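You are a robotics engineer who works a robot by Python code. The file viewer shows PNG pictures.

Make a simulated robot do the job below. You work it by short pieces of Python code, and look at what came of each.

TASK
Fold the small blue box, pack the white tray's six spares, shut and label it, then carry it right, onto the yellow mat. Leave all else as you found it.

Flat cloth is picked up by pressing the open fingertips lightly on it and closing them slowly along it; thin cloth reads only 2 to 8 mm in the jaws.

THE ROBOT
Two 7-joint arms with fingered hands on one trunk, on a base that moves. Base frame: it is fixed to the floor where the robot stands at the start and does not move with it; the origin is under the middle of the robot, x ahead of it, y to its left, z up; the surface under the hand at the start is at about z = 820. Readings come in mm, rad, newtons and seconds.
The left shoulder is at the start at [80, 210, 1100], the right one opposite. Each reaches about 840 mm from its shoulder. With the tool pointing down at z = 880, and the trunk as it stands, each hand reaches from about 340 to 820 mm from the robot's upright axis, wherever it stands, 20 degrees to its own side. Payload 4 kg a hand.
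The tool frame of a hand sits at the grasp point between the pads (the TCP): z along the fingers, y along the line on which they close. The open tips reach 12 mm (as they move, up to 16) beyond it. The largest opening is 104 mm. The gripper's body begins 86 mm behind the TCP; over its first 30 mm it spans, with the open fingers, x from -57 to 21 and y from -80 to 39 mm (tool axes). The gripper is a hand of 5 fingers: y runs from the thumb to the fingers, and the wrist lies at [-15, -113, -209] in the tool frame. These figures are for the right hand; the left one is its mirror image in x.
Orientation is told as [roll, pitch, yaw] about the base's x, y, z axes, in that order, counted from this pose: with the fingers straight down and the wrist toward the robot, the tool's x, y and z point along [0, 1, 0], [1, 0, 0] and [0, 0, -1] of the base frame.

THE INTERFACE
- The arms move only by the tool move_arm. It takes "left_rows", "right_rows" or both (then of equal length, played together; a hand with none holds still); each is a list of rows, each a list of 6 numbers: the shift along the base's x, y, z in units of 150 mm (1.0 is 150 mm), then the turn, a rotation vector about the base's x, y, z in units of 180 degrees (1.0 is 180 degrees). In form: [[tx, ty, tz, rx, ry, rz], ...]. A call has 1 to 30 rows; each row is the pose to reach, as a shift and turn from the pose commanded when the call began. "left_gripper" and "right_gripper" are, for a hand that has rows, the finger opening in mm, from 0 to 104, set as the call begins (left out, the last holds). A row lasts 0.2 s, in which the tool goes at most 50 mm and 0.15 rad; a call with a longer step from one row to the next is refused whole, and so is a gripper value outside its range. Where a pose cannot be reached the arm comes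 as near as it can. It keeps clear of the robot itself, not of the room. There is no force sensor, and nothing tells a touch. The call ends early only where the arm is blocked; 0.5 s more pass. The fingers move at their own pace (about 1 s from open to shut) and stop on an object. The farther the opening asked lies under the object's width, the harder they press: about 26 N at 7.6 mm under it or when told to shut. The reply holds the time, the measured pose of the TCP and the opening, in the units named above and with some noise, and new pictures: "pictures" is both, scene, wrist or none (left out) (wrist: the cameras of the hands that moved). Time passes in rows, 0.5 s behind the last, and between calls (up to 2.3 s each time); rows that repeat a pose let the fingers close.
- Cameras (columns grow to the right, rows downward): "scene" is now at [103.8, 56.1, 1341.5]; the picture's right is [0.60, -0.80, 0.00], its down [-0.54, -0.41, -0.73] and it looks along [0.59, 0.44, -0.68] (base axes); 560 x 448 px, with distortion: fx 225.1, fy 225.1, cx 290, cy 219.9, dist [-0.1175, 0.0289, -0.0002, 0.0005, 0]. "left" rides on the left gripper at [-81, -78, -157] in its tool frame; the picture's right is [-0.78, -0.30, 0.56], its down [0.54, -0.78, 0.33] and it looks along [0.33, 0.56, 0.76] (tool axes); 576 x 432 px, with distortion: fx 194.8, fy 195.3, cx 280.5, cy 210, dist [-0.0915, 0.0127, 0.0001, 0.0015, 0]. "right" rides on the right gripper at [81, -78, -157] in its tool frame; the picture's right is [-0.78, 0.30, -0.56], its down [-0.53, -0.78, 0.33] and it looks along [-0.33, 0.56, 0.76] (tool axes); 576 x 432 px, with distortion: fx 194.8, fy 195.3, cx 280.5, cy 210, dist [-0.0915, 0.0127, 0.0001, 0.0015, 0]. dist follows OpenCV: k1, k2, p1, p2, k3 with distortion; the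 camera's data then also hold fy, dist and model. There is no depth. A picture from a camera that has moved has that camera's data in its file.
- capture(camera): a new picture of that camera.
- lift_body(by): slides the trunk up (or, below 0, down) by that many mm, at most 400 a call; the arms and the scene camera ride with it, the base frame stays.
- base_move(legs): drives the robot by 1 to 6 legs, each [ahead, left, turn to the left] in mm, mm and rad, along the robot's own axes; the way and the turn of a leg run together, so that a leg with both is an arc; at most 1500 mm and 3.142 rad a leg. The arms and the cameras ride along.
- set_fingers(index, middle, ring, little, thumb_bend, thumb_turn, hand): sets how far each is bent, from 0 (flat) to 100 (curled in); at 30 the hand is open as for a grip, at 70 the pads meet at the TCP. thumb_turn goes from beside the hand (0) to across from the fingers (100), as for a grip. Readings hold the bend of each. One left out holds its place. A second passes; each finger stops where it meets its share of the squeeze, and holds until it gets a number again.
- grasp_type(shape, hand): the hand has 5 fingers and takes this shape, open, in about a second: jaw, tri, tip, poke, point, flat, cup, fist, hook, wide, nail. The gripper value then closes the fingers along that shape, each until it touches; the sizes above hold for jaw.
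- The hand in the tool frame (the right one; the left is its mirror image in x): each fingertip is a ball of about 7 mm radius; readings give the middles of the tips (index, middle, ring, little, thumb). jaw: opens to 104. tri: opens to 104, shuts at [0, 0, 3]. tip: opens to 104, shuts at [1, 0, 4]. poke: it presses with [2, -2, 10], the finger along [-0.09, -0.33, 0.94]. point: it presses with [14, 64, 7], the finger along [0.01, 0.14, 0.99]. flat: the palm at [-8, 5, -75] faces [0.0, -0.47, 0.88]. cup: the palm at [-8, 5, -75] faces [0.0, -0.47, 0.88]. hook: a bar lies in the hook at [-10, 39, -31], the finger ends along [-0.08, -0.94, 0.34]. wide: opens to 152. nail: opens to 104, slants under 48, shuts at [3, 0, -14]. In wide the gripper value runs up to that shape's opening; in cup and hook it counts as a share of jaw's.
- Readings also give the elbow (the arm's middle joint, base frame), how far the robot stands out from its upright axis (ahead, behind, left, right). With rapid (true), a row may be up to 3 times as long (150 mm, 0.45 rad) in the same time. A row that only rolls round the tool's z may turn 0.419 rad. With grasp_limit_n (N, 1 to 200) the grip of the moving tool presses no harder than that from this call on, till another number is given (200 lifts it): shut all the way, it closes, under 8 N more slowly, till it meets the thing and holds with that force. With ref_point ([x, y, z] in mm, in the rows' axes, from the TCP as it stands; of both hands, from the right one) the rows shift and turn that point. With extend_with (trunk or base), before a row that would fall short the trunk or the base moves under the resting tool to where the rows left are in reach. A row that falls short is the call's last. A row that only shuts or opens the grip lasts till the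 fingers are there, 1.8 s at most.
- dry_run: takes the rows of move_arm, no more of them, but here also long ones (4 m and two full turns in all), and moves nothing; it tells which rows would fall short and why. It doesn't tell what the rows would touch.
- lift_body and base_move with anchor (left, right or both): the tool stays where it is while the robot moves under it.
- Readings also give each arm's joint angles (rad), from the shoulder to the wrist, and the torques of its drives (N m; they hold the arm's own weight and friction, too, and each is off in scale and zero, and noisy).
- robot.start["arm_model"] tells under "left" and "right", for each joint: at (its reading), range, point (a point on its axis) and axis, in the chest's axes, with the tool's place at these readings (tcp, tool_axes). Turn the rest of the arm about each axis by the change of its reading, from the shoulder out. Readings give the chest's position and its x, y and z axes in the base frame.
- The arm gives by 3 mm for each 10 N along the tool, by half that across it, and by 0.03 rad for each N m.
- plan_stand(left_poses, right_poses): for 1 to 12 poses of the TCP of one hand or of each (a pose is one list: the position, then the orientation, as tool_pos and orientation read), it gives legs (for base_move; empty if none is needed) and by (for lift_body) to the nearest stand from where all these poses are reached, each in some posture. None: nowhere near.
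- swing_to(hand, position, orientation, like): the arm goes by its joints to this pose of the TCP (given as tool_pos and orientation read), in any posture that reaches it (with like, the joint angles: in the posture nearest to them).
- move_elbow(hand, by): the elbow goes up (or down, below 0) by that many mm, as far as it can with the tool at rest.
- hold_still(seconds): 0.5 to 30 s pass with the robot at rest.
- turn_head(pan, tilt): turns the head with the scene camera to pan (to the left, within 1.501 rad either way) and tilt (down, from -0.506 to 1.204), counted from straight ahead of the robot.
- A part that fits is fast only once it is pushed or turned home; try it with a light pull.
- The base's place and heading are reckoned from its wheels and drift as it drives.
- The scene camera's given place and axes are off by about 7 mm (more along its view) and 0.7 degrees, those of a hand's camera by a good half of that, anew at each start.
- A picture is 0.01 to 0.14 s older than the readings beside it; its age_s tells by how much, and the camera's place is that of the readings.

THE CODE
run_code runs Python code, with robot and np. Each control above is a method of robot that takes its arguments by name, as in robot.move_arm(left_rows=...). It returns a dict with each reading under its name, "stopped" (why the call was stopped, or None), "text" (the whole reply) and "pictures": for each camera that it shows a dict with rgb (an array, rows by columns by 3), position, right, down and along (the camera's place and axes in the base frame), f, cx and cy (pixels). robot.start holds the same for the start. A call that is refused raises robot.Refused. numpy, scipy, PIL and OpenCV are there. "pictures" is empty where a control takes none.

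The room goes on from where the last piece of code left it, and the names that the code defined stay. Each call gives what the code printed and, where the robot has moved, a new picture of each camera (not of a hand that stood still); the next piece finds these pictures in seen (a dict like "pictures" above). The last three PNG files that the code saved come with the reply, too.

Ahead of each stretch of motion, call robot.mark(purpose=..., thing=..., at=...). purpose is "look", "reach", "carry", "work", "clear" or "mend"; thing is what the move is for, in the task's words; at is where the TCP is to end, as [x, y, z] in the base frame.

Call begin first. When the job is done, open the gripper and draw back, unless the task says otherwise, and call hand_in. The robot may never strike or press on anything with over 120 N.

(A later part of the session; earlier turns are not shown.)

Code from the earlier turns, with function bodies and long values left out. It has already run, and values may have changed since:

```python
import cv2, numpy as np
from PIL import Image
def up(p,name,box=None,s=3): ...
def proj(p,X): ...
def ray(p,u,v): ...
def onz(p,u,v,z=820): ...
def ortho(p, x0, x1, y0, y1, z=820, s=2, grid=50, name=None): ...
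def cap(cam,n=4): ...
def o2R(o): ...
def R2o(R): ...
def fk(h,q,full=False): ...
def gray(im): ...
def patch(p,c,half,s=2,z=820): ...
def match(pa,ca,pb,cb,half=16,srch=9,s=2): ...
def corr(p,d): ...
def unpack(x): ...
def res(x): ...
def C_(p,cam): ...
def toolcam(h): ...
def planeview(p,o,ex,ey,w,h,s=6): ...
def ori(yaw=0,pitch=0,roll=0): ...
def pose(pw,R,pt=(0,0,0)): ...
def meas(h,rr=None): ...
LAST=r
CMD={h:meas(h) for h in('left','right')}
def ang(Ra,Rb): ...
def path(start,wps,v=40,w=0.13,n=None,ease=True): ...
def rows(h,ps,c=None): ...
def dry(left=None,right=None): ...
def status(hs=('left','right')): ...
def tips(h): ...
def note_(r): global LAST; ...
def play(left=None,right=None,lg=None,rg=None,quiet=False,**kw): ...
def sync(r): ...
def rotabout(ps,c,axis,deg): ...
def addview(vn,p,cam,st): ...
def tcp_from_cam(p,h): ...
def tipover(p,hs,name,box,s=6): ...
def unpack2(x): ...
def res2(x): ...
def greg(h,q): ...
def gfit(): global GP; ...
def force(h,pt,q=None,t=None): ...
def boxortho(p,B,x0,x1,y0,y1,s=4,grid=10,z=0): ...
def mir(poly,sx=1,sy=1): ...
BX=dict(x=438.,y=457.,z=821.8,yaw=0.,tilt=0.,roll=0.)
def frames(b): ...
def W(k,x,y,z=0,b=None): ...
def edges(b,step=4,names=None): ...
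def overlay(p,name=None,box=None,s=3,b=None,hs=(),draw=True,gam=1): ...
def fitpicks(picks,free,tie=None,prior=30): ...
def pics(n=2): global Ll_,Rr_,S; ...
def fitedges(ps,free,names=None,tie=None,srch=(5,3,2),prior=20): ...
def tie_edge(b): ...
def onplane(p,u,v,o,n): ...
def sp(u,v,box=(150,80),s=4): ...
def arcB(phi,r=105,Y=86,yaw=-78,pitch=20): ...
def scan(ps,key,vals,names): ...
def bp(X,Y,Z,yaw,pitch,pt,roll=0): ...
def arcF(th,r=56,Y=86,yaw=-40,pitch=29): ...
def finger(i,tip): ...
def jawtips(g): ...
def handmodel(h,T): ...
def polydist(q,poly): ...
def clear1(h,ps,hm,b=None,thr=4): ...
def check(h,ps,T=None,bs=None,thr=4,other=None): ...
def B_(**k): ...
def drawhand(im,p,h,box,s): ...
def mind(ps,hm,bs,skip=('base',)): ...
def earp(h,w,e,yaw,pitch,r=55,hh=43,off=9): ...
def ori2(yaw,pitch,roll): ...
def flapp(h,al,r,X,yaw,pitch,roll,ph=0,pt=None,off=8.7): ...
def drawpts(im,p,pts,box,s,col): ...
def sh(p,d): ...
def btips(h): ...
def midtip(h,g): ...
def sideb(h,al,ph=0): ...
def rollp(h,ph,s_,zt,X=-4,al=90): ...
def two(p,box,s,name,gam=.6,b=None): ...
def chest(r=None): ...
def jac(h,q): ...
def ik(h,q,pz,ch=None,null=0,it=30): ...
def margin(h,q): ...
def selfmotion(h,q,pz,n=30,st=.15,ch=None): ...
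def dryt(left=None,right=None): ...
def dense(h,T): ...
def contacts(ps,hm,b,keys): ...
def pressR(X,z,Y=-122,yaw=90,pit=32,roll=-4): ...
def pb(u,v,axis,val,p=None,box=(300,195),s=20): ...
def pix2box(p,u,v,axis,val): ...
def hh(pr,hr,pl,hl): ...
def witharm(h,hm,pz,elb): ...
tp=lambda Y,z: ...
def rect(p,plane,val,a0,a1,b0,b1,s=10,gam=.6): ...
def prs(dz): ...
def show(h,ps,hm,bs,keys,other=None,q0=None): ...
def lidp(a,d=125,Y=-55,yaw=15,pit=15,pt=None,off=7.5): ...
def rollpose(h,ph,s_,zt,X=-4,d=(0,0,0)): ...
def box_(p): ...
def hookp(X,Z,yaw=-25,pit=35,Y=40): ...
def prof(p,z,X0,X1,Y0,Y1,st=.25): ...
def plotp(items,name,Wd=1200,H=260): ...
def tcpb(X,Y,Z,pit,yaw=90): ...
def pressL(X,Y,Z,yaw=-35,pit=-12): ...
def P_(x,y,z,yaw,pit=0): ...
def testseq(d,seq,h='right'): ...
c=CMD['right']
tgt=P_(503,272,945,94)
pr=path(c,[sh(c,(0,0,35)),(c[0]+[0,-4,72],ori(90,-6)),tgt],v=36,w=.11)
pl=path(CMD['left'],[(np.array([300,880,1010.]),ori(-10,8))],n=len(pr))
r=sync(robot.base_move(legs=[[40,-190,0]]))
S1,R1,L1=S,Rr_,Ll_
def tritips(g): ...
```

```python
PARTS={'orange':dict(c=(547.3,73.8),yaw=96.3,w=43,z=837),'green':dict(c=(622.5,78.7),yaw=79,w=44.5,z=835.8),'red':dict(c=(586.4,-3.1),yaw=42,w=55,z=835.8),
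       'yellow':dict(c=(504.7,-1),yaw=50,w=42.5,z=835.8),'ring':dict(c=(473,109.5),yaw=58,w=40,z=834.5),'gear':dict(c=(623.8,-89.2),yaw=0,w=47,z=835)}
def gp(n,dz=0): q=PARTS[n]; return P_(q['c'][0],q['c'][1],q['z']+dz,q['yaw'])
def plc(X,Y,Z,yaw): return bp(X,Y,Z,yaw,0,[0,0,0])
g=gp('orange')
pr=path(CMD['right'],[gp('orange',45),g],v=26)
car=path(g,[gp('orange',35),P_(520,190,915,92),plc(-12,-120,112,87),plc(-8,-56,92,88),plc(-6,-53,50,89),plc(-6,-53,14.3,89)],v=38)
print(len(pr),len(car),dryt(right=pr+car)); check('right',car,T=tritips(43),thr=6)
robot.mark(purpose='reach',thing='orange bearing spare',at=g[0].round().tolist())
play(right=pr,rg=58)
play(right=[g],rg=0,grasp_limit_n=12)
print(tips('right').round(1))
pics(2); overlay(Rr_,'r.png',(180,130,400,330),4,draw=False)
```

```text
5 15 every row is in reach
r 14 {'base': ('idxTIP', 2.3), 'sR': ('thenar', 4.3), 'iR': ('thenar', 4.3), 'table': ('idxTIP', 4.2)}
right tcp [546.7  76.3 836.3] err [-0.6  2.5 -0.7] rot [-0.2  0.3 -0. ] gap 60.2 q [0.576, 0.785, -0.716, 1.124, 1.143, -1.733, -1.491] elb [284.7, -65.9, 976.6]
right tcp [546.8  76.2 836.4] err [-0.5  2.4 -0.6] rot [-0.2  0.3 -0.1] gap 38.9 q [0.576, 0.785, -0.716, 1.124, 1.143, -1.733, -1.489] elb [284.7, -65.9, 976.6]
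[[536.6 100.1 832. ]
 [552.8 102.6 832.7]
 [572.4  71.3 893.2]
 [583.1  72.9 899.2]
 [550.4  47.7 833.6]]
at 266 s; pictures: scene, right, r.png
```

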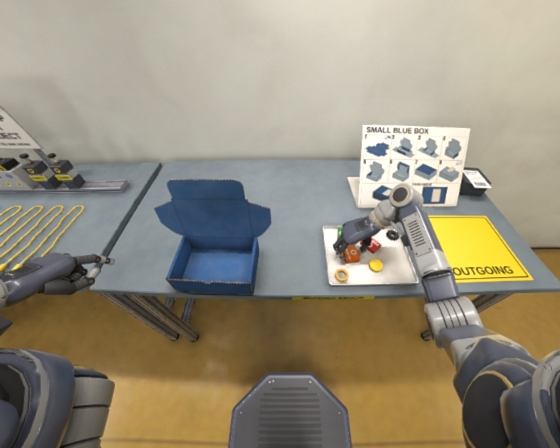

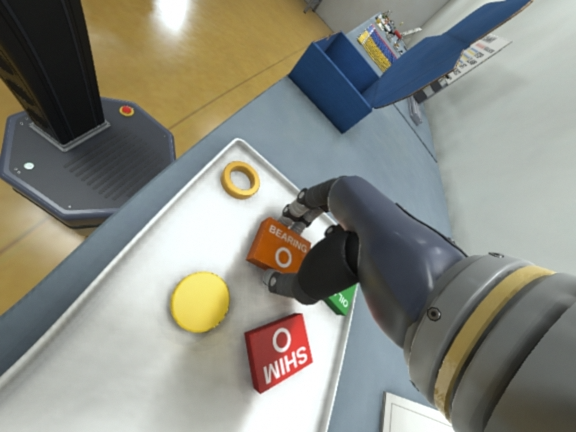

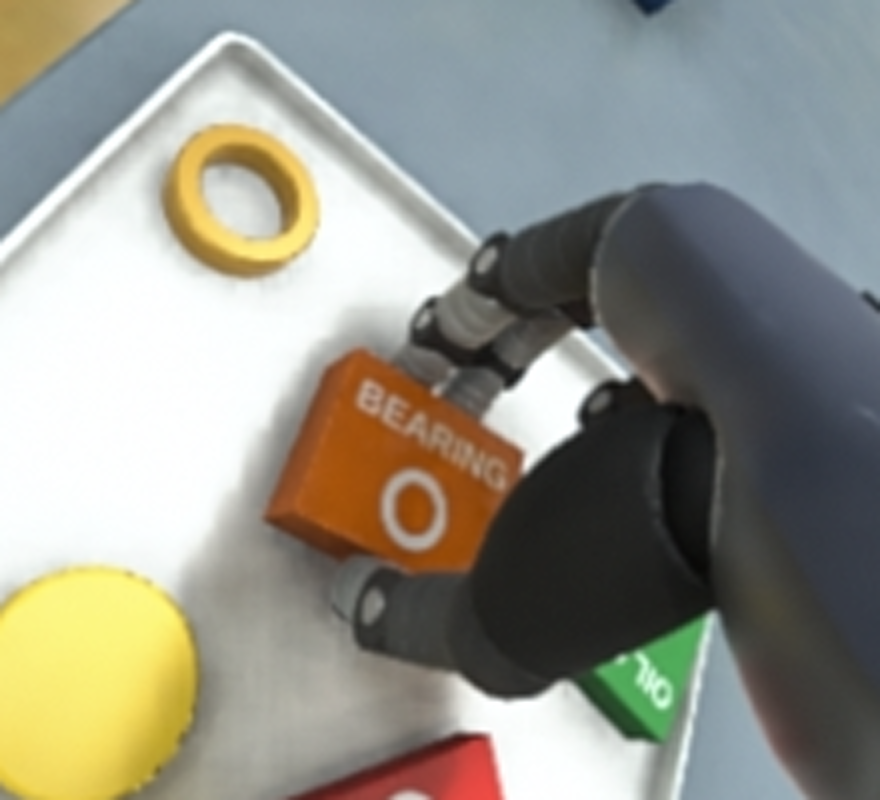

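```python
R2=Rr_
robot.mark(purpose='carry',thing='orange bearing spare',at=car[-1][0].round().tolist())
play(right=car)
pics(3); overlay(Rr_,'r.png',None,2,draw=False)
print(btips('right'),force('right',[0,0,0]))
ortho(R2,440,660,-60,160,z=833,s=4,grid=20,name='a.png')
```

```text
right tcp [486.3 430.1 835.9] err [ 0.4  1.1 -0.3] rot [-0.2  0.1 -0.3] gap 37.7 q [-0.168, 0.803, -0.824, 1.147, 0.942, -1.204, -0.653] elb [326.3, 74.5, 984.3]
[[-12.6 -26.8   9.5]
 [  3.7 -26.5  10.3]
 [ 19.2 -56.   79.8]
 [ 31.3 -58.9  85.2]
 [ -5.8 -80.6  11.2]] (array([ 0.5, -0.4,  2.1]), array([-0.98,  0.93,  0.05, -0.85, -0.06, -0.13, -0.06]))
at 270 s; pictures: scene, right, r.png, a.png
```

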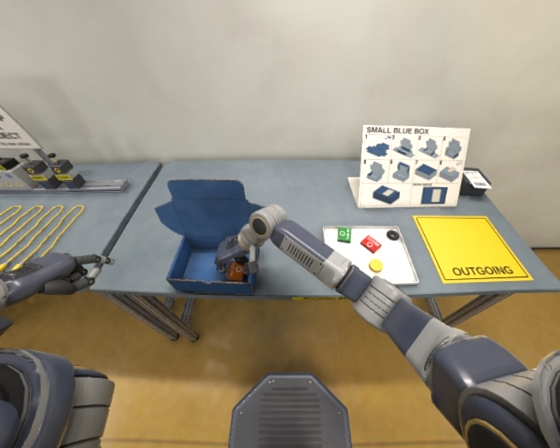

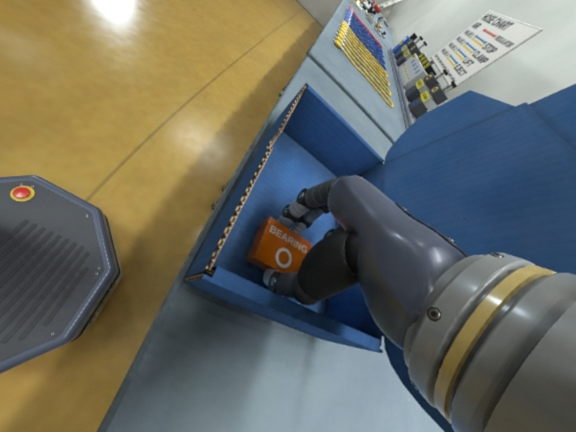

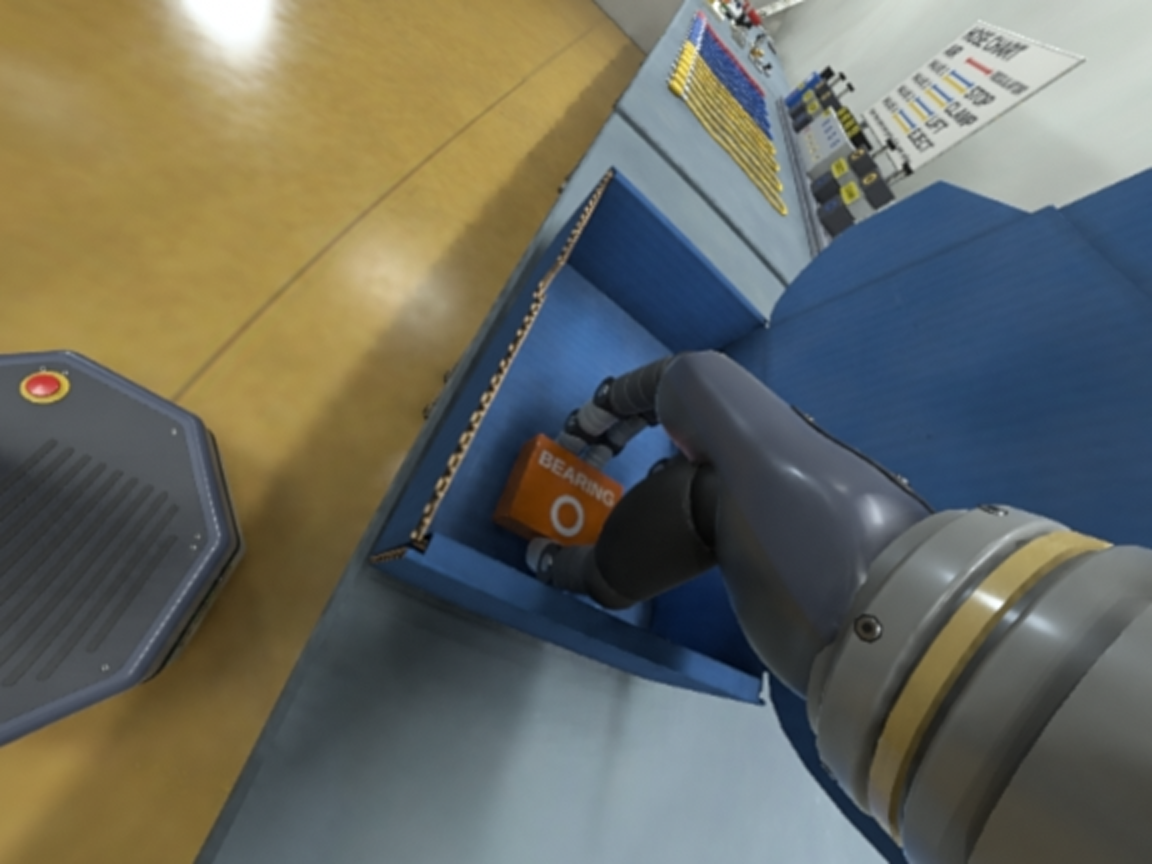

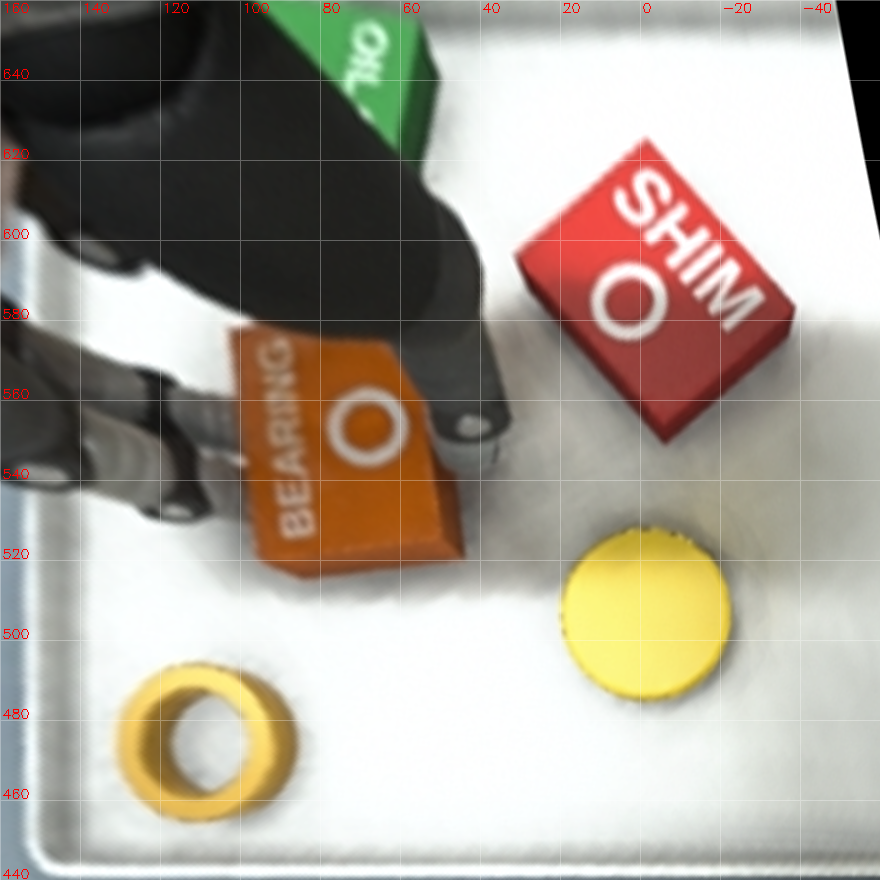

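```python
def release(g):
    robot.mark(purpose='clear',thing=CUR,at=(CMD['right'][0]+[0,0,85]).round().tolist())
    play(right=[CMD['right']],rg=g,quiet=True)
CUR='orange bearing spare'
g=gp('green')
pr=path(CMD['right'],[plc(-6,-52,55,89),plc(-9,-58,94,88),plc(-10,-135,110,86),P_(575,150,912,82),gp('green',38),g],v=38)
car=path(g,[gp('green',35),P_(545,190,915,82),plc(-16,-110,114,84),plc(-12,25,104,86),plc(-8,41,55,88),plc(-8,41,13.6,89)],v=38)
print(len(pr),len(car),dryt(right=pr),dryt(right=car[::2])); check('right',pr,T=tritips(55),thr=5);check('right',car,T=tritips(44),thr=6)
release(55)
CUR='green oil seal spare'
robot.mark(purpose='reach',thing=CUR,at=g[0].round().tolist())
play(right=pr)
play(right=[g],rg=0)
print(tips('right').round(1))
pics(2); overlay(Rr_,'r.png',(180,130,400,330),4,draw=False); overlay(S,'s.png',(150,180,430,300),4,draw=False)
```

```text
16 19 every row is in reach every row is in reach
r 15 {'table': ('idxTIP', 3.8)}
r 18 {'base': ('idxTIP', 1.6), 'iL': ('midP', 5.9), 'table': ('idxTIP', 3.5)}
right tcp [621.1  79.6 836.5] err [-1.4  0.9  0.7] rot [ 0.2  0.2 -0. ] gap 55.4 q [0.456, 0.897, -0.63, 0.89, 1.115, -1.517, -1.333] elb [316.1, -57.0, 998.4]
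right tcp [622.2  79.6 837.6] err [-0.3  0.9  1.8] rot [ 0.2  0.1 -0. ] gap 39.9 q [0.454, 0.897, -0.632, 0.892, 1.114, -1.515, -1.332] elb [316.1, -57.0, 998.4]
[[619.8 106.5 834.5]
 [634.5 103.8 834.3]
 [646.2  67.7 898. ]
 [656.6  65.5 903.6]
 [616.6  52.1 834. ]]
at 277 s; pictures: scene, right, r.png, s.png
```

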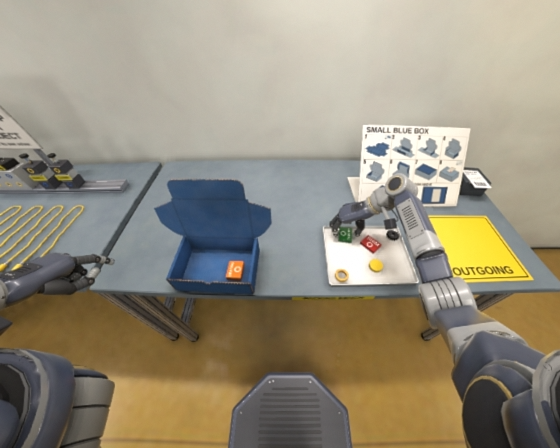

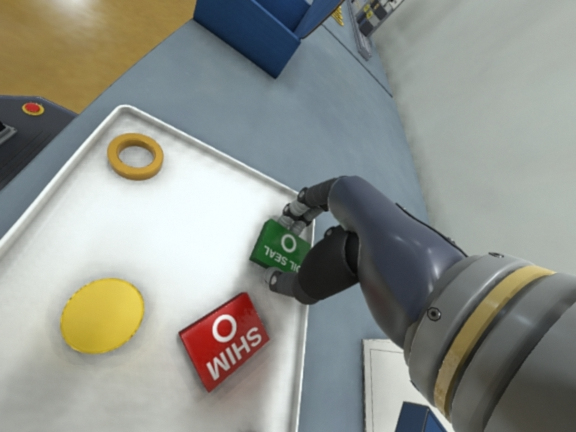

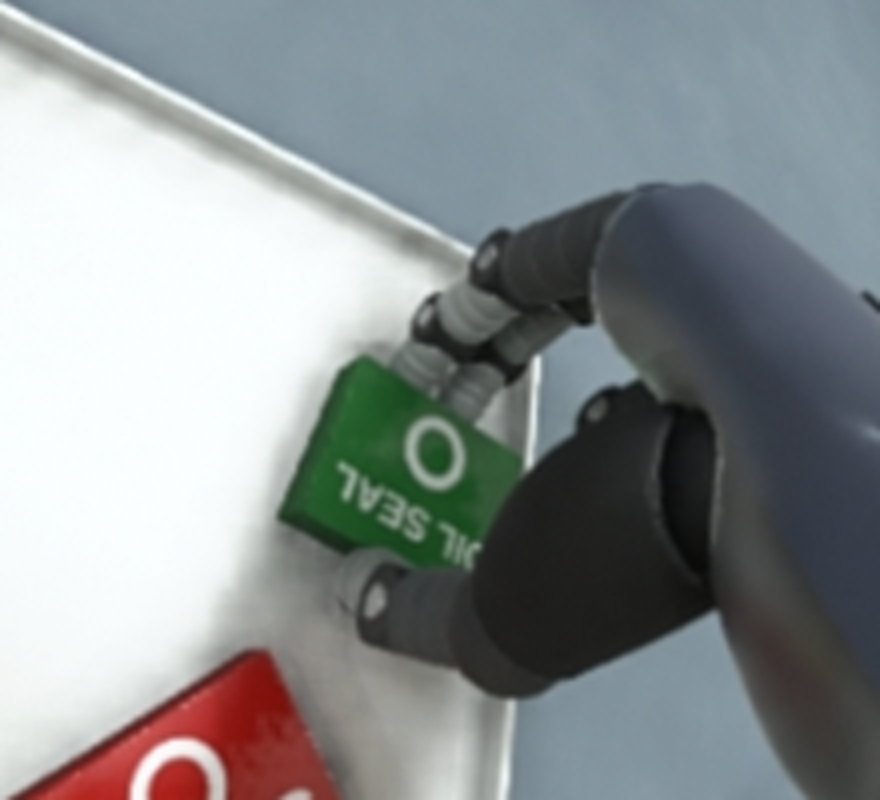

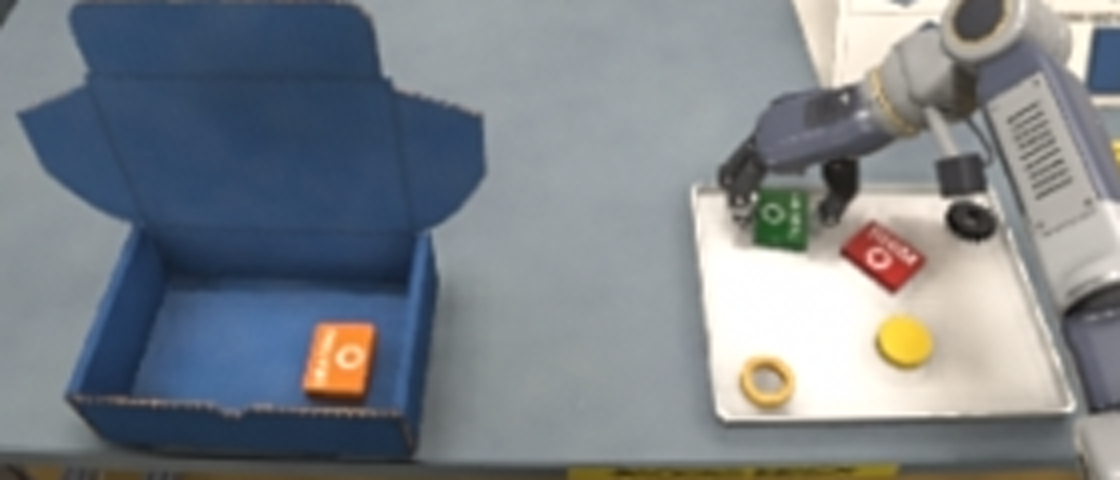

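```python
R3=Rr_
car=path(CMD['right'],[gp('green',35),P_(545,190,915,82),plc(-16,-110,114,84),plc(-12,25,104,86),plc(-8,41,55,88),plc(-8,41,14.3,89)],v=38)
robot.mark(purpose='carry',thing=CUR,at=car[-1][0].round().tolist())
play(right=car)
pics(3); overlay(Rr_,'r.png',(150,80,420,380),3,draw=False,gam=.7)
print(btips('right'),force('right',[0,0,0]))
ortho(S,430,680,-130,165,z=833,s=3,grid=20,name='a.png')
```

```text
right tcp [486.5 526.4 838. ] err [0.8 3.4 1.8] rot [-0.1  0.3 -0.2] gap 38.4 q [-0.482, 0.993, -0.761, 0.768, 0.983, -1.058, -0.634] elb [340.6, 154.0, 1024.3]
[[-16.1  70.5  12.1]
 [  2.   70.2  13.1]
 [ 18.6  40.5  81.2]
 [ 29.7  37.2  86.2]
 [ -8.   16.3  12.7]] (array([ 0.1, -0.8,  0.9]), array([-0.9 ,  0.78,  0.04, -0.88, -0.11, -0.11, -0.09]))
at 281 s; pictures: scene, right, r.png, a.png
```

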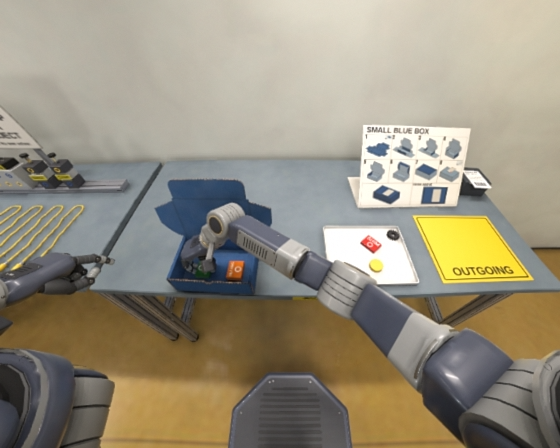

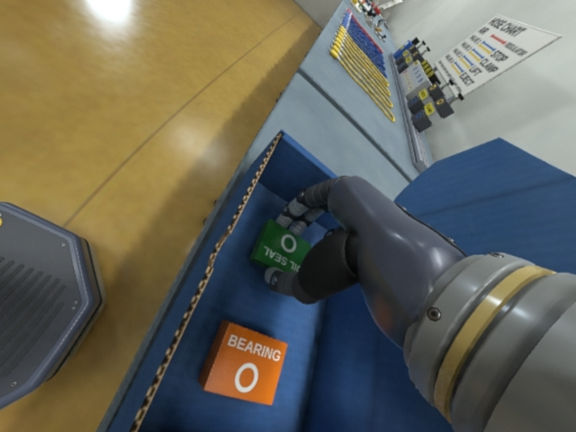

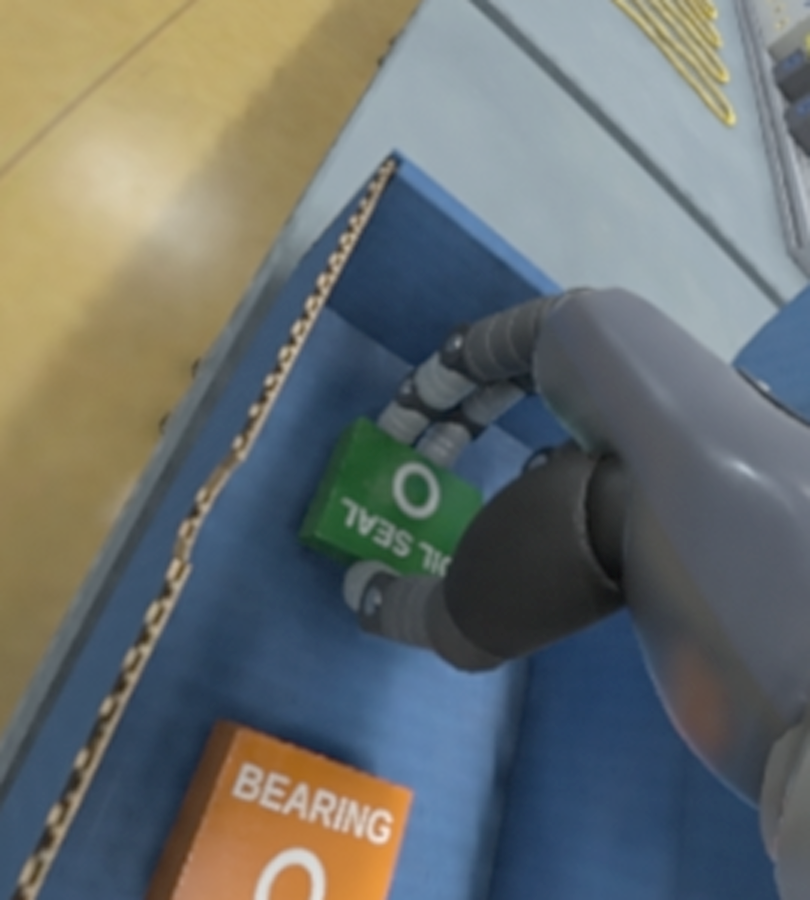

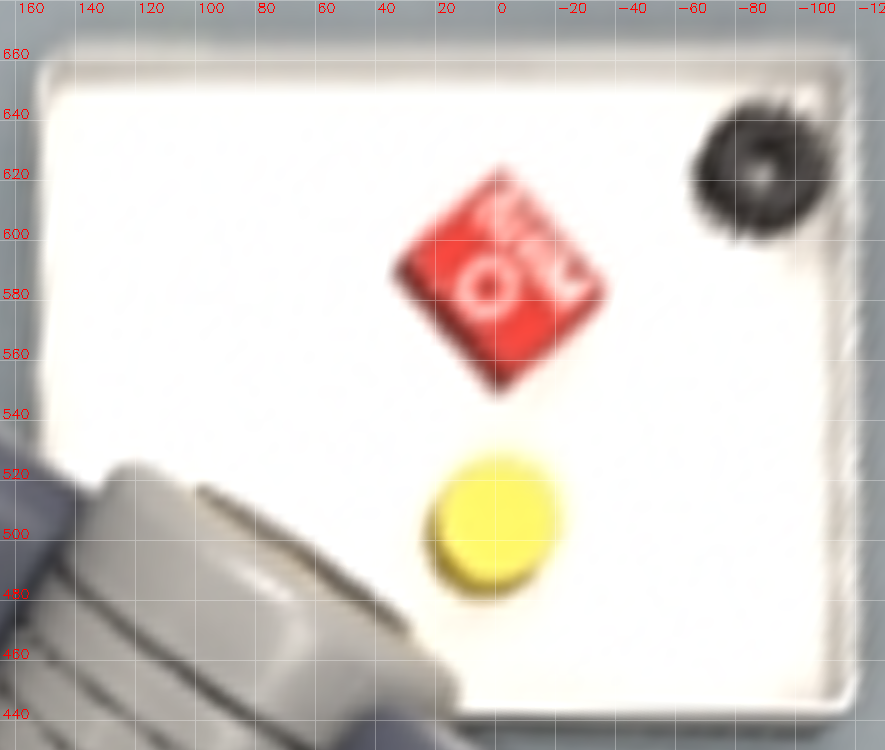

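```python
Image.fromarray(rect(Rr_,'z',17,-70,70,-100,80,5)).save('c.png')
c=CMD['right']
robot.mark(purpose='clear',thing=CUR,at=plc(-12,25,104,86)[0].round().tolist())
up_=[sh(c,(0,-2,-1.5))]*2+path(sh(c,(0,-2,-1.5)),[plc(-8,38,55,88),plc(-12,20,102,85)],v=40,ease=False)
play(right=up_,rg=50,quiet=True)
CUR='red shim spare'
g=sh(gp('red'),(0,0,-1.2))
pr=path(CMD['right'],[plc(-14,-130,112,75),P_(560,90,905,50),gp('red',36),g],v=40)
print(len(pr),dryt(right=pr)); check('right',pr,T=tritips(66),thr=5)
robot.mark(purpose='reach',thing=CUR,at=g[0].round().tolist())
play(right=pr,rg=67)
play(right=[g],rg=0)
print(tips('right').round(1))
pics(3); overlay(Rr_,'r.png',None,2,draw=False); Image.fromarray(rect(S,'z',15,-90,90,-125,125,4)).save('s.png')
```

```text
17 every row is in reach
r 16 {'table': ('idxTIP', 2.6)}
right tcp [583.9  -1.9 837.1] err [-2.5  1.2  2.5] rot [ 0.1  0.1 -0. ] gap 66.2 q [0.75, 0.606, -0.609, 1.354, 0.826, -1.417, -0.822] elb [230.8, -62.0, 945.7]
right tcp [584.   -1.6 837.4] err [-2.4  1.5  2.8] rot [ 0.1 -0.  -0. ] gap 51.5 q [0.752, 0.604, -0.609, 1.358, 0.824, -1.414, -0.822] elb [226.4, -61.9, 945.3]
[[602.1  27.8 833.7]
 [614.3  13.6 833.3]
 [595.  -24.8 894.3]
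 [602.2 -33.9 902. ]
 [560.5 -23.4 834.9]]
at 288 s; pictures: scene, right, c.png, r.png, s.png
```

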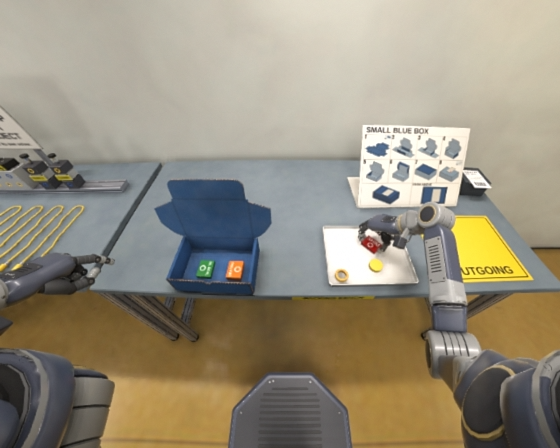

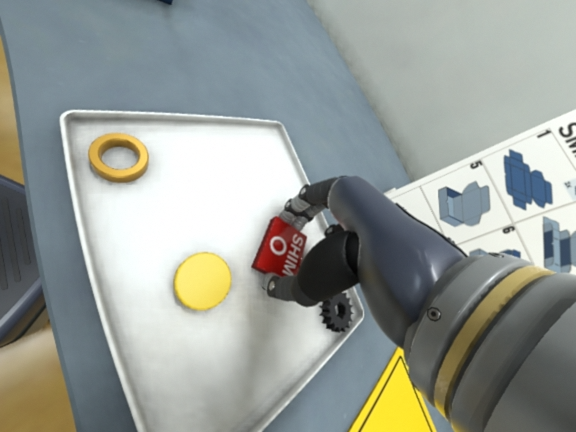

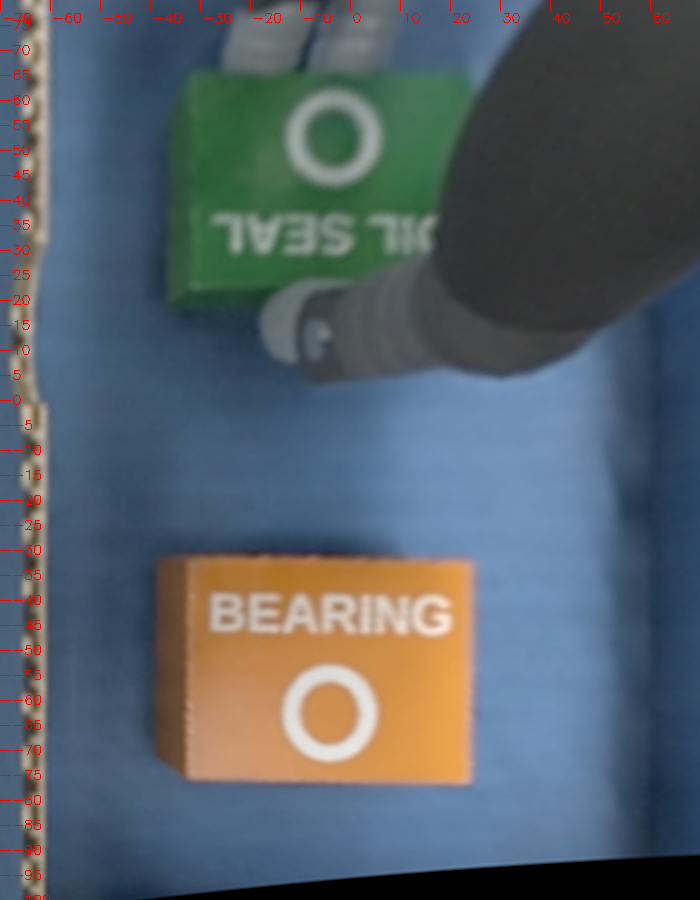

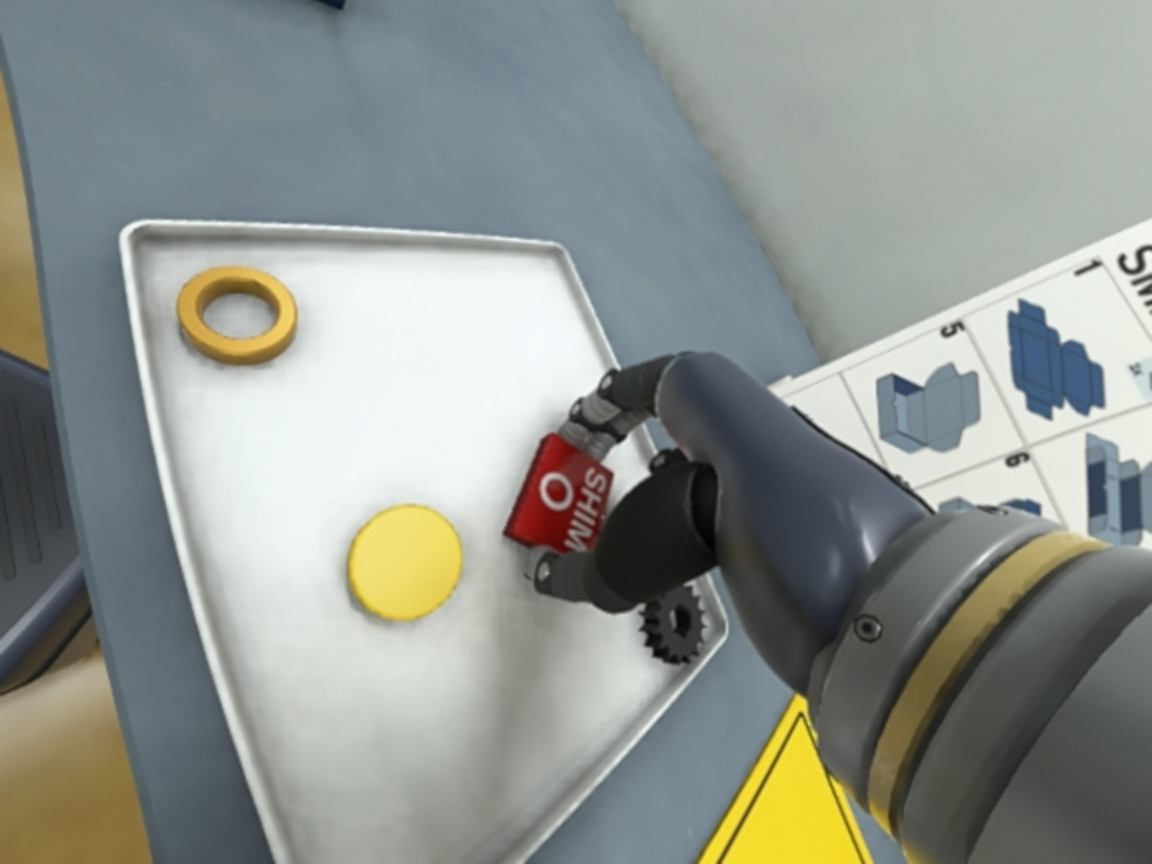

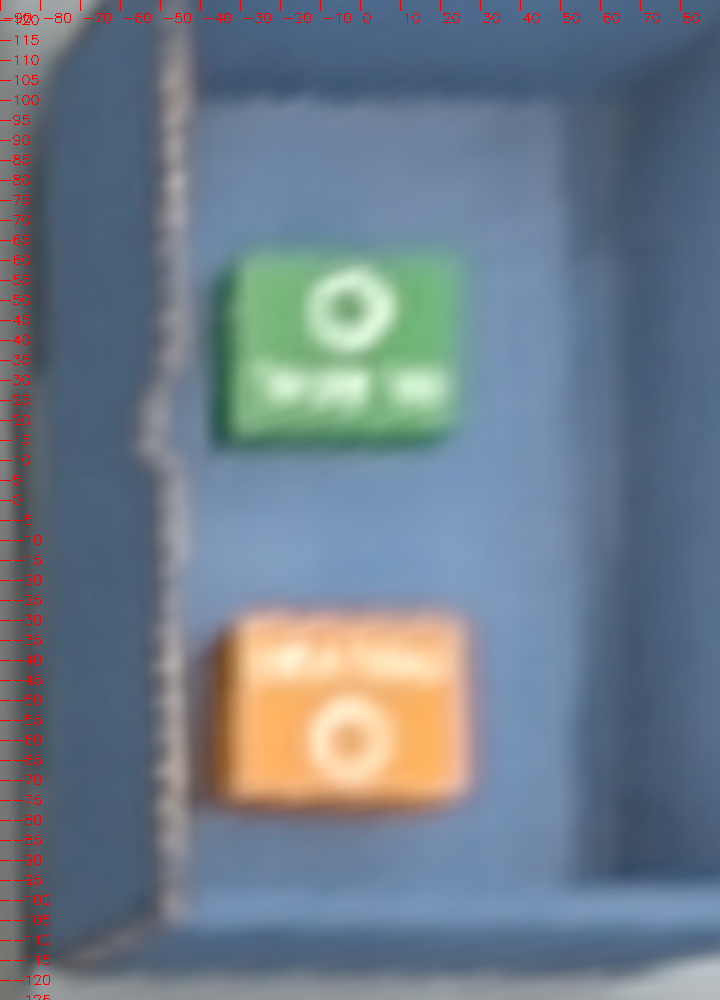

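```python
R4=Rr_
hov=plc(-5,-8.5,36,0)
car=path(CMD['right'],[gp('red',36),P_(530,150,915,30),plc(-10,-130,114,10),plc(-6,-22,104,2),plc(-5,-8.5,62,0),hov],v=38)
print(len(car),dryt(right=car)); check('right',car,T=tritips(53),thr=6)
robot.mark(purpose='carry',thing=CUR,at=plc(-5,-7,14.5,0)[0].round().tolist())
play(right=car)
pics(3)
Image.fromarray(np.hstack([rect(Rr_,'z',15,-60,60,-90,80,5),rect(Rr_,'z',35,-60,60,-90,80,5)])).save('c.png')
print(btips('right'),box_(Rr_['position']))
ortho(R4,520,680,-130,30,z=835.5,s=6,grid=10,name='a.png')
```

```text
18 every row is in reach
right tcp [490.2 474.8 860.1] err [2.4 1.4 2.2] rot [-0.1  0.1  0.2] gap 50.2 q [-0.627, 0.892, -0.777, 1.066, -0.035, -1.571, 1.262] elb [312.2, 175.5, 1002.4]
[[ 30.4   2.7  34.4]
 [ 30.9 -15.1  34. ]
 [ -7.4 -32.4 104.4]
 [ -8.2 -43.7 109.7]
 [-34.7  -7.7  35.8]] [-83.3  75.6 195.1]
at 292 s; pictures: scene, right, c.png, a.png
```

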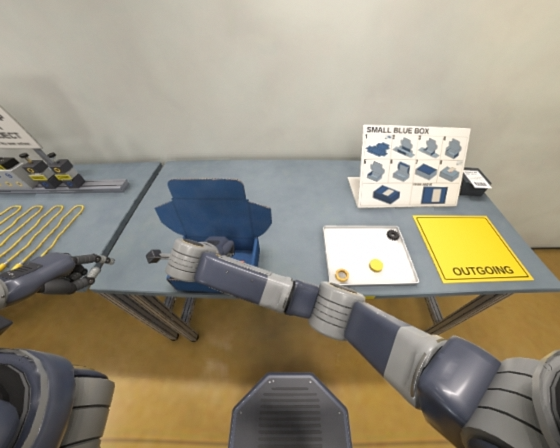

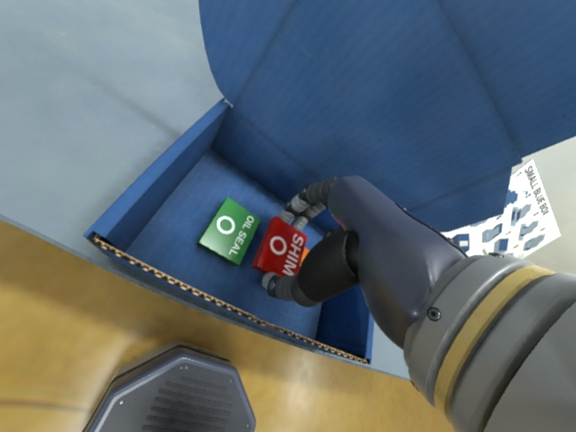

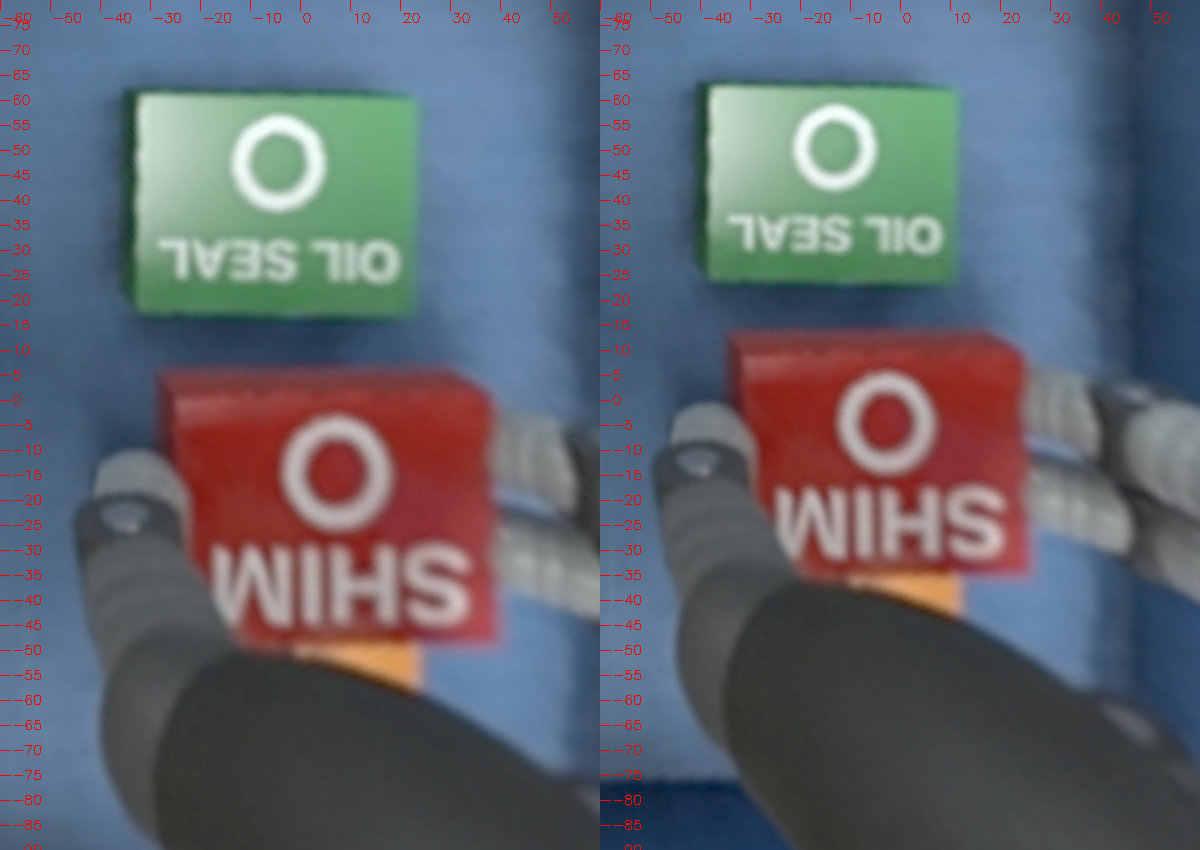

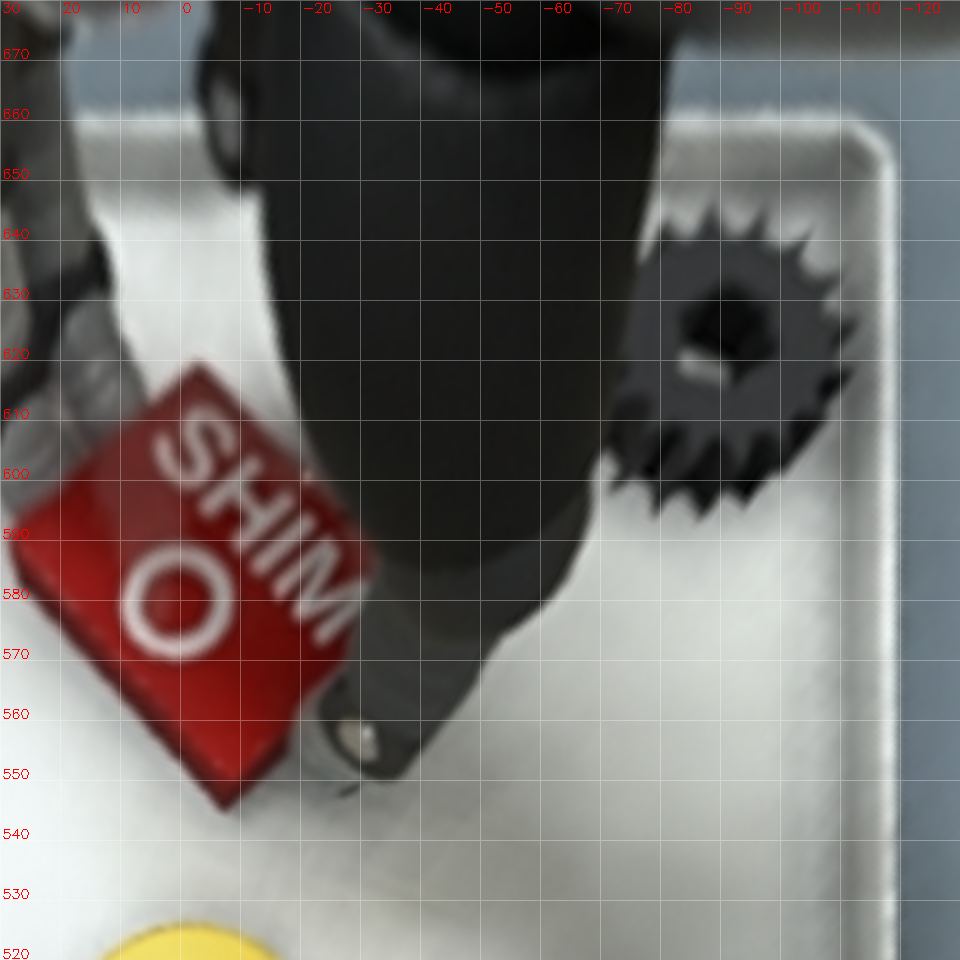

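```python
c=CMD['right']
dn=[sh(c,(0,3.6,-2)),sh(c,(0,4,-12)),sh(c,(0,4,-22.5))]
play(right=dn)
print(btips('right'),force('right',[0,0,0]))
pics(2); Image.fromarray(rect(Rr_,'z',15,-60,60,-90,80,5)).save('c.png')
```

```text
right tcp [489.7 476.7 836.5] err [ 1.9 -0.7  1.1] rot [-0.1  0.1  0.2] gap 49.8 q [-0.632, 0.876, -0.806, 1.011, -0.031, -1.508, 1.3] elb [306.3, 175.1, 996.1]
[[ 28.9   3.4  10.4]
 [ 29.1 -14.5  10.3]
 [ -5.8 -30.2  78.7]
 [ -8.8 -41.8  86.1]
 [-36.1  -7.   12.2]] (array([ 0.5, -0.1,  0.2]), array([-0.35,  0.67,  0.01, -0.96,  0.08, -0.04, -0.07]))
at 293 s; pictures: scene, right, c.png
```

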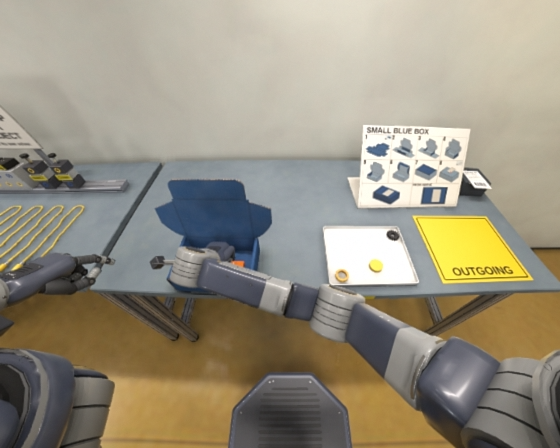

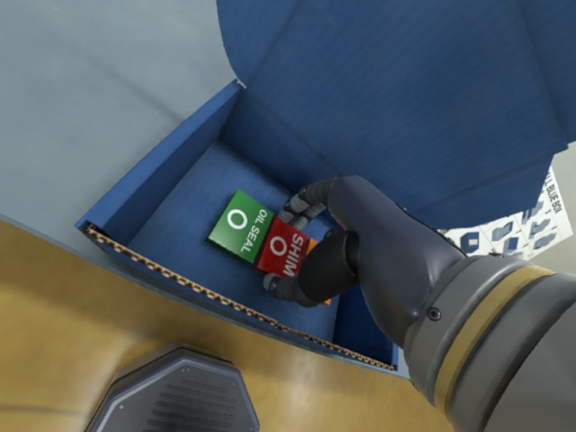

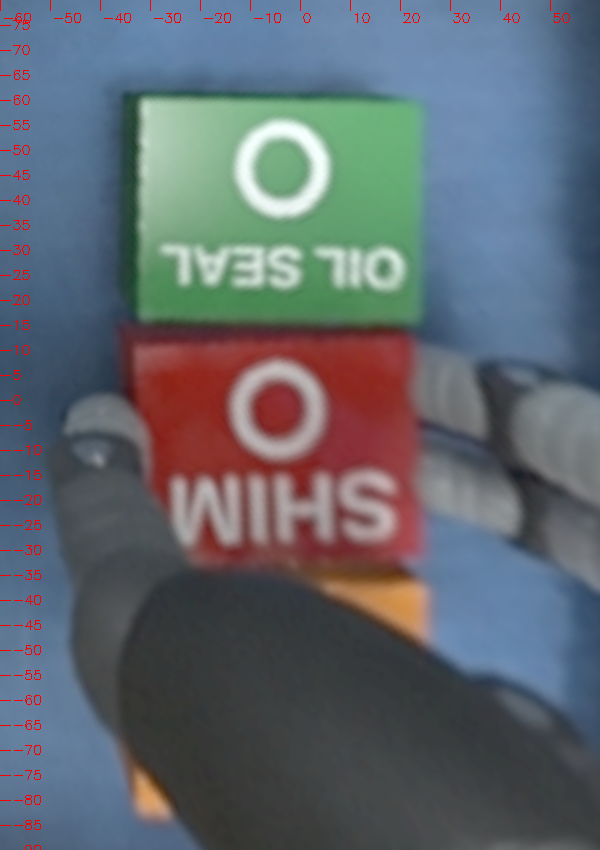

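```python
c=CMD['right']
robot.mark(purpose='clear',thing=CUR,at=plc(-8,-22,102,3)[0].round().tolist())
up_=[c]+path(c,[plc(-5,-5,58,0),plc(-8,-22,102,3)],v=40,ease=False)
play(right=up_,rg=62,quiet=True)
CUR='yellow disc spare'
PARTS['yellow'].update(yaw=35,z=835)
g=gp('yellow')
pr=path(CMD['right'],[plc(-12,-135,110,12),P_(500,90,905,30),gp('yellow',36),g],v=40)
car=path(g,[gp('yellow',36),P_(492,150,915,42),plc(-12,-120,114,50),plc(-8,20,106,55),plc(-5,37,66,55),plc(-5,37,28.5,55)],v=38)
print(len(pr),dryt(right=pr),dryt(right=[g]+car[::2])); check('right',pr,T=tritips(58),thr=5); check('right',car,T=tritips(50),thr=6)
robot.mark(purpose='reach',thing=CUR,at=g[0].round().tolist())
play(right=pr,rg=58)
play(right=[g],rg=0)
print(tips('right').round(1))
pics(3); overlay(Rr_,'r.png',None,2,draw=False); Image.fromarray(rect(S,'z',15,-90,90,-125,125,4)).save('s.png')
```

```text
15 every row is in reach every row is in reach
r 14 {'table': ('idxTIP', 3.0)}
right tcp [504.3   0.8 835.2] err [-0.4  1.8  0.2] rot [-0.2 -0.   0. ] gap 58.7 q [0.918, 0.312, -0.604, 1.723, 0.665, -1.524, -0.777] elb [155.4, -13.1, 910.5]
right tcp [504.2   1.  835.6] err [-0.5  2.   0.6] rot [-0.2 -0.1 -0.1] gap 35.1 q [0.918, 0.312, -0.606, 1.726, 0.663, -1.525, -0.775] elb [155.4, -13.1, 910.5]
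[[517.9  21.7 831.8]
 [528.8   8.2 831.8]
 [512.2 -24.  895.4]
 [519.6 -32.5 902. ]
 [483.1 -14.3 832.8]]
at 300 s; pictures: scene, right, r.png, s.png
```

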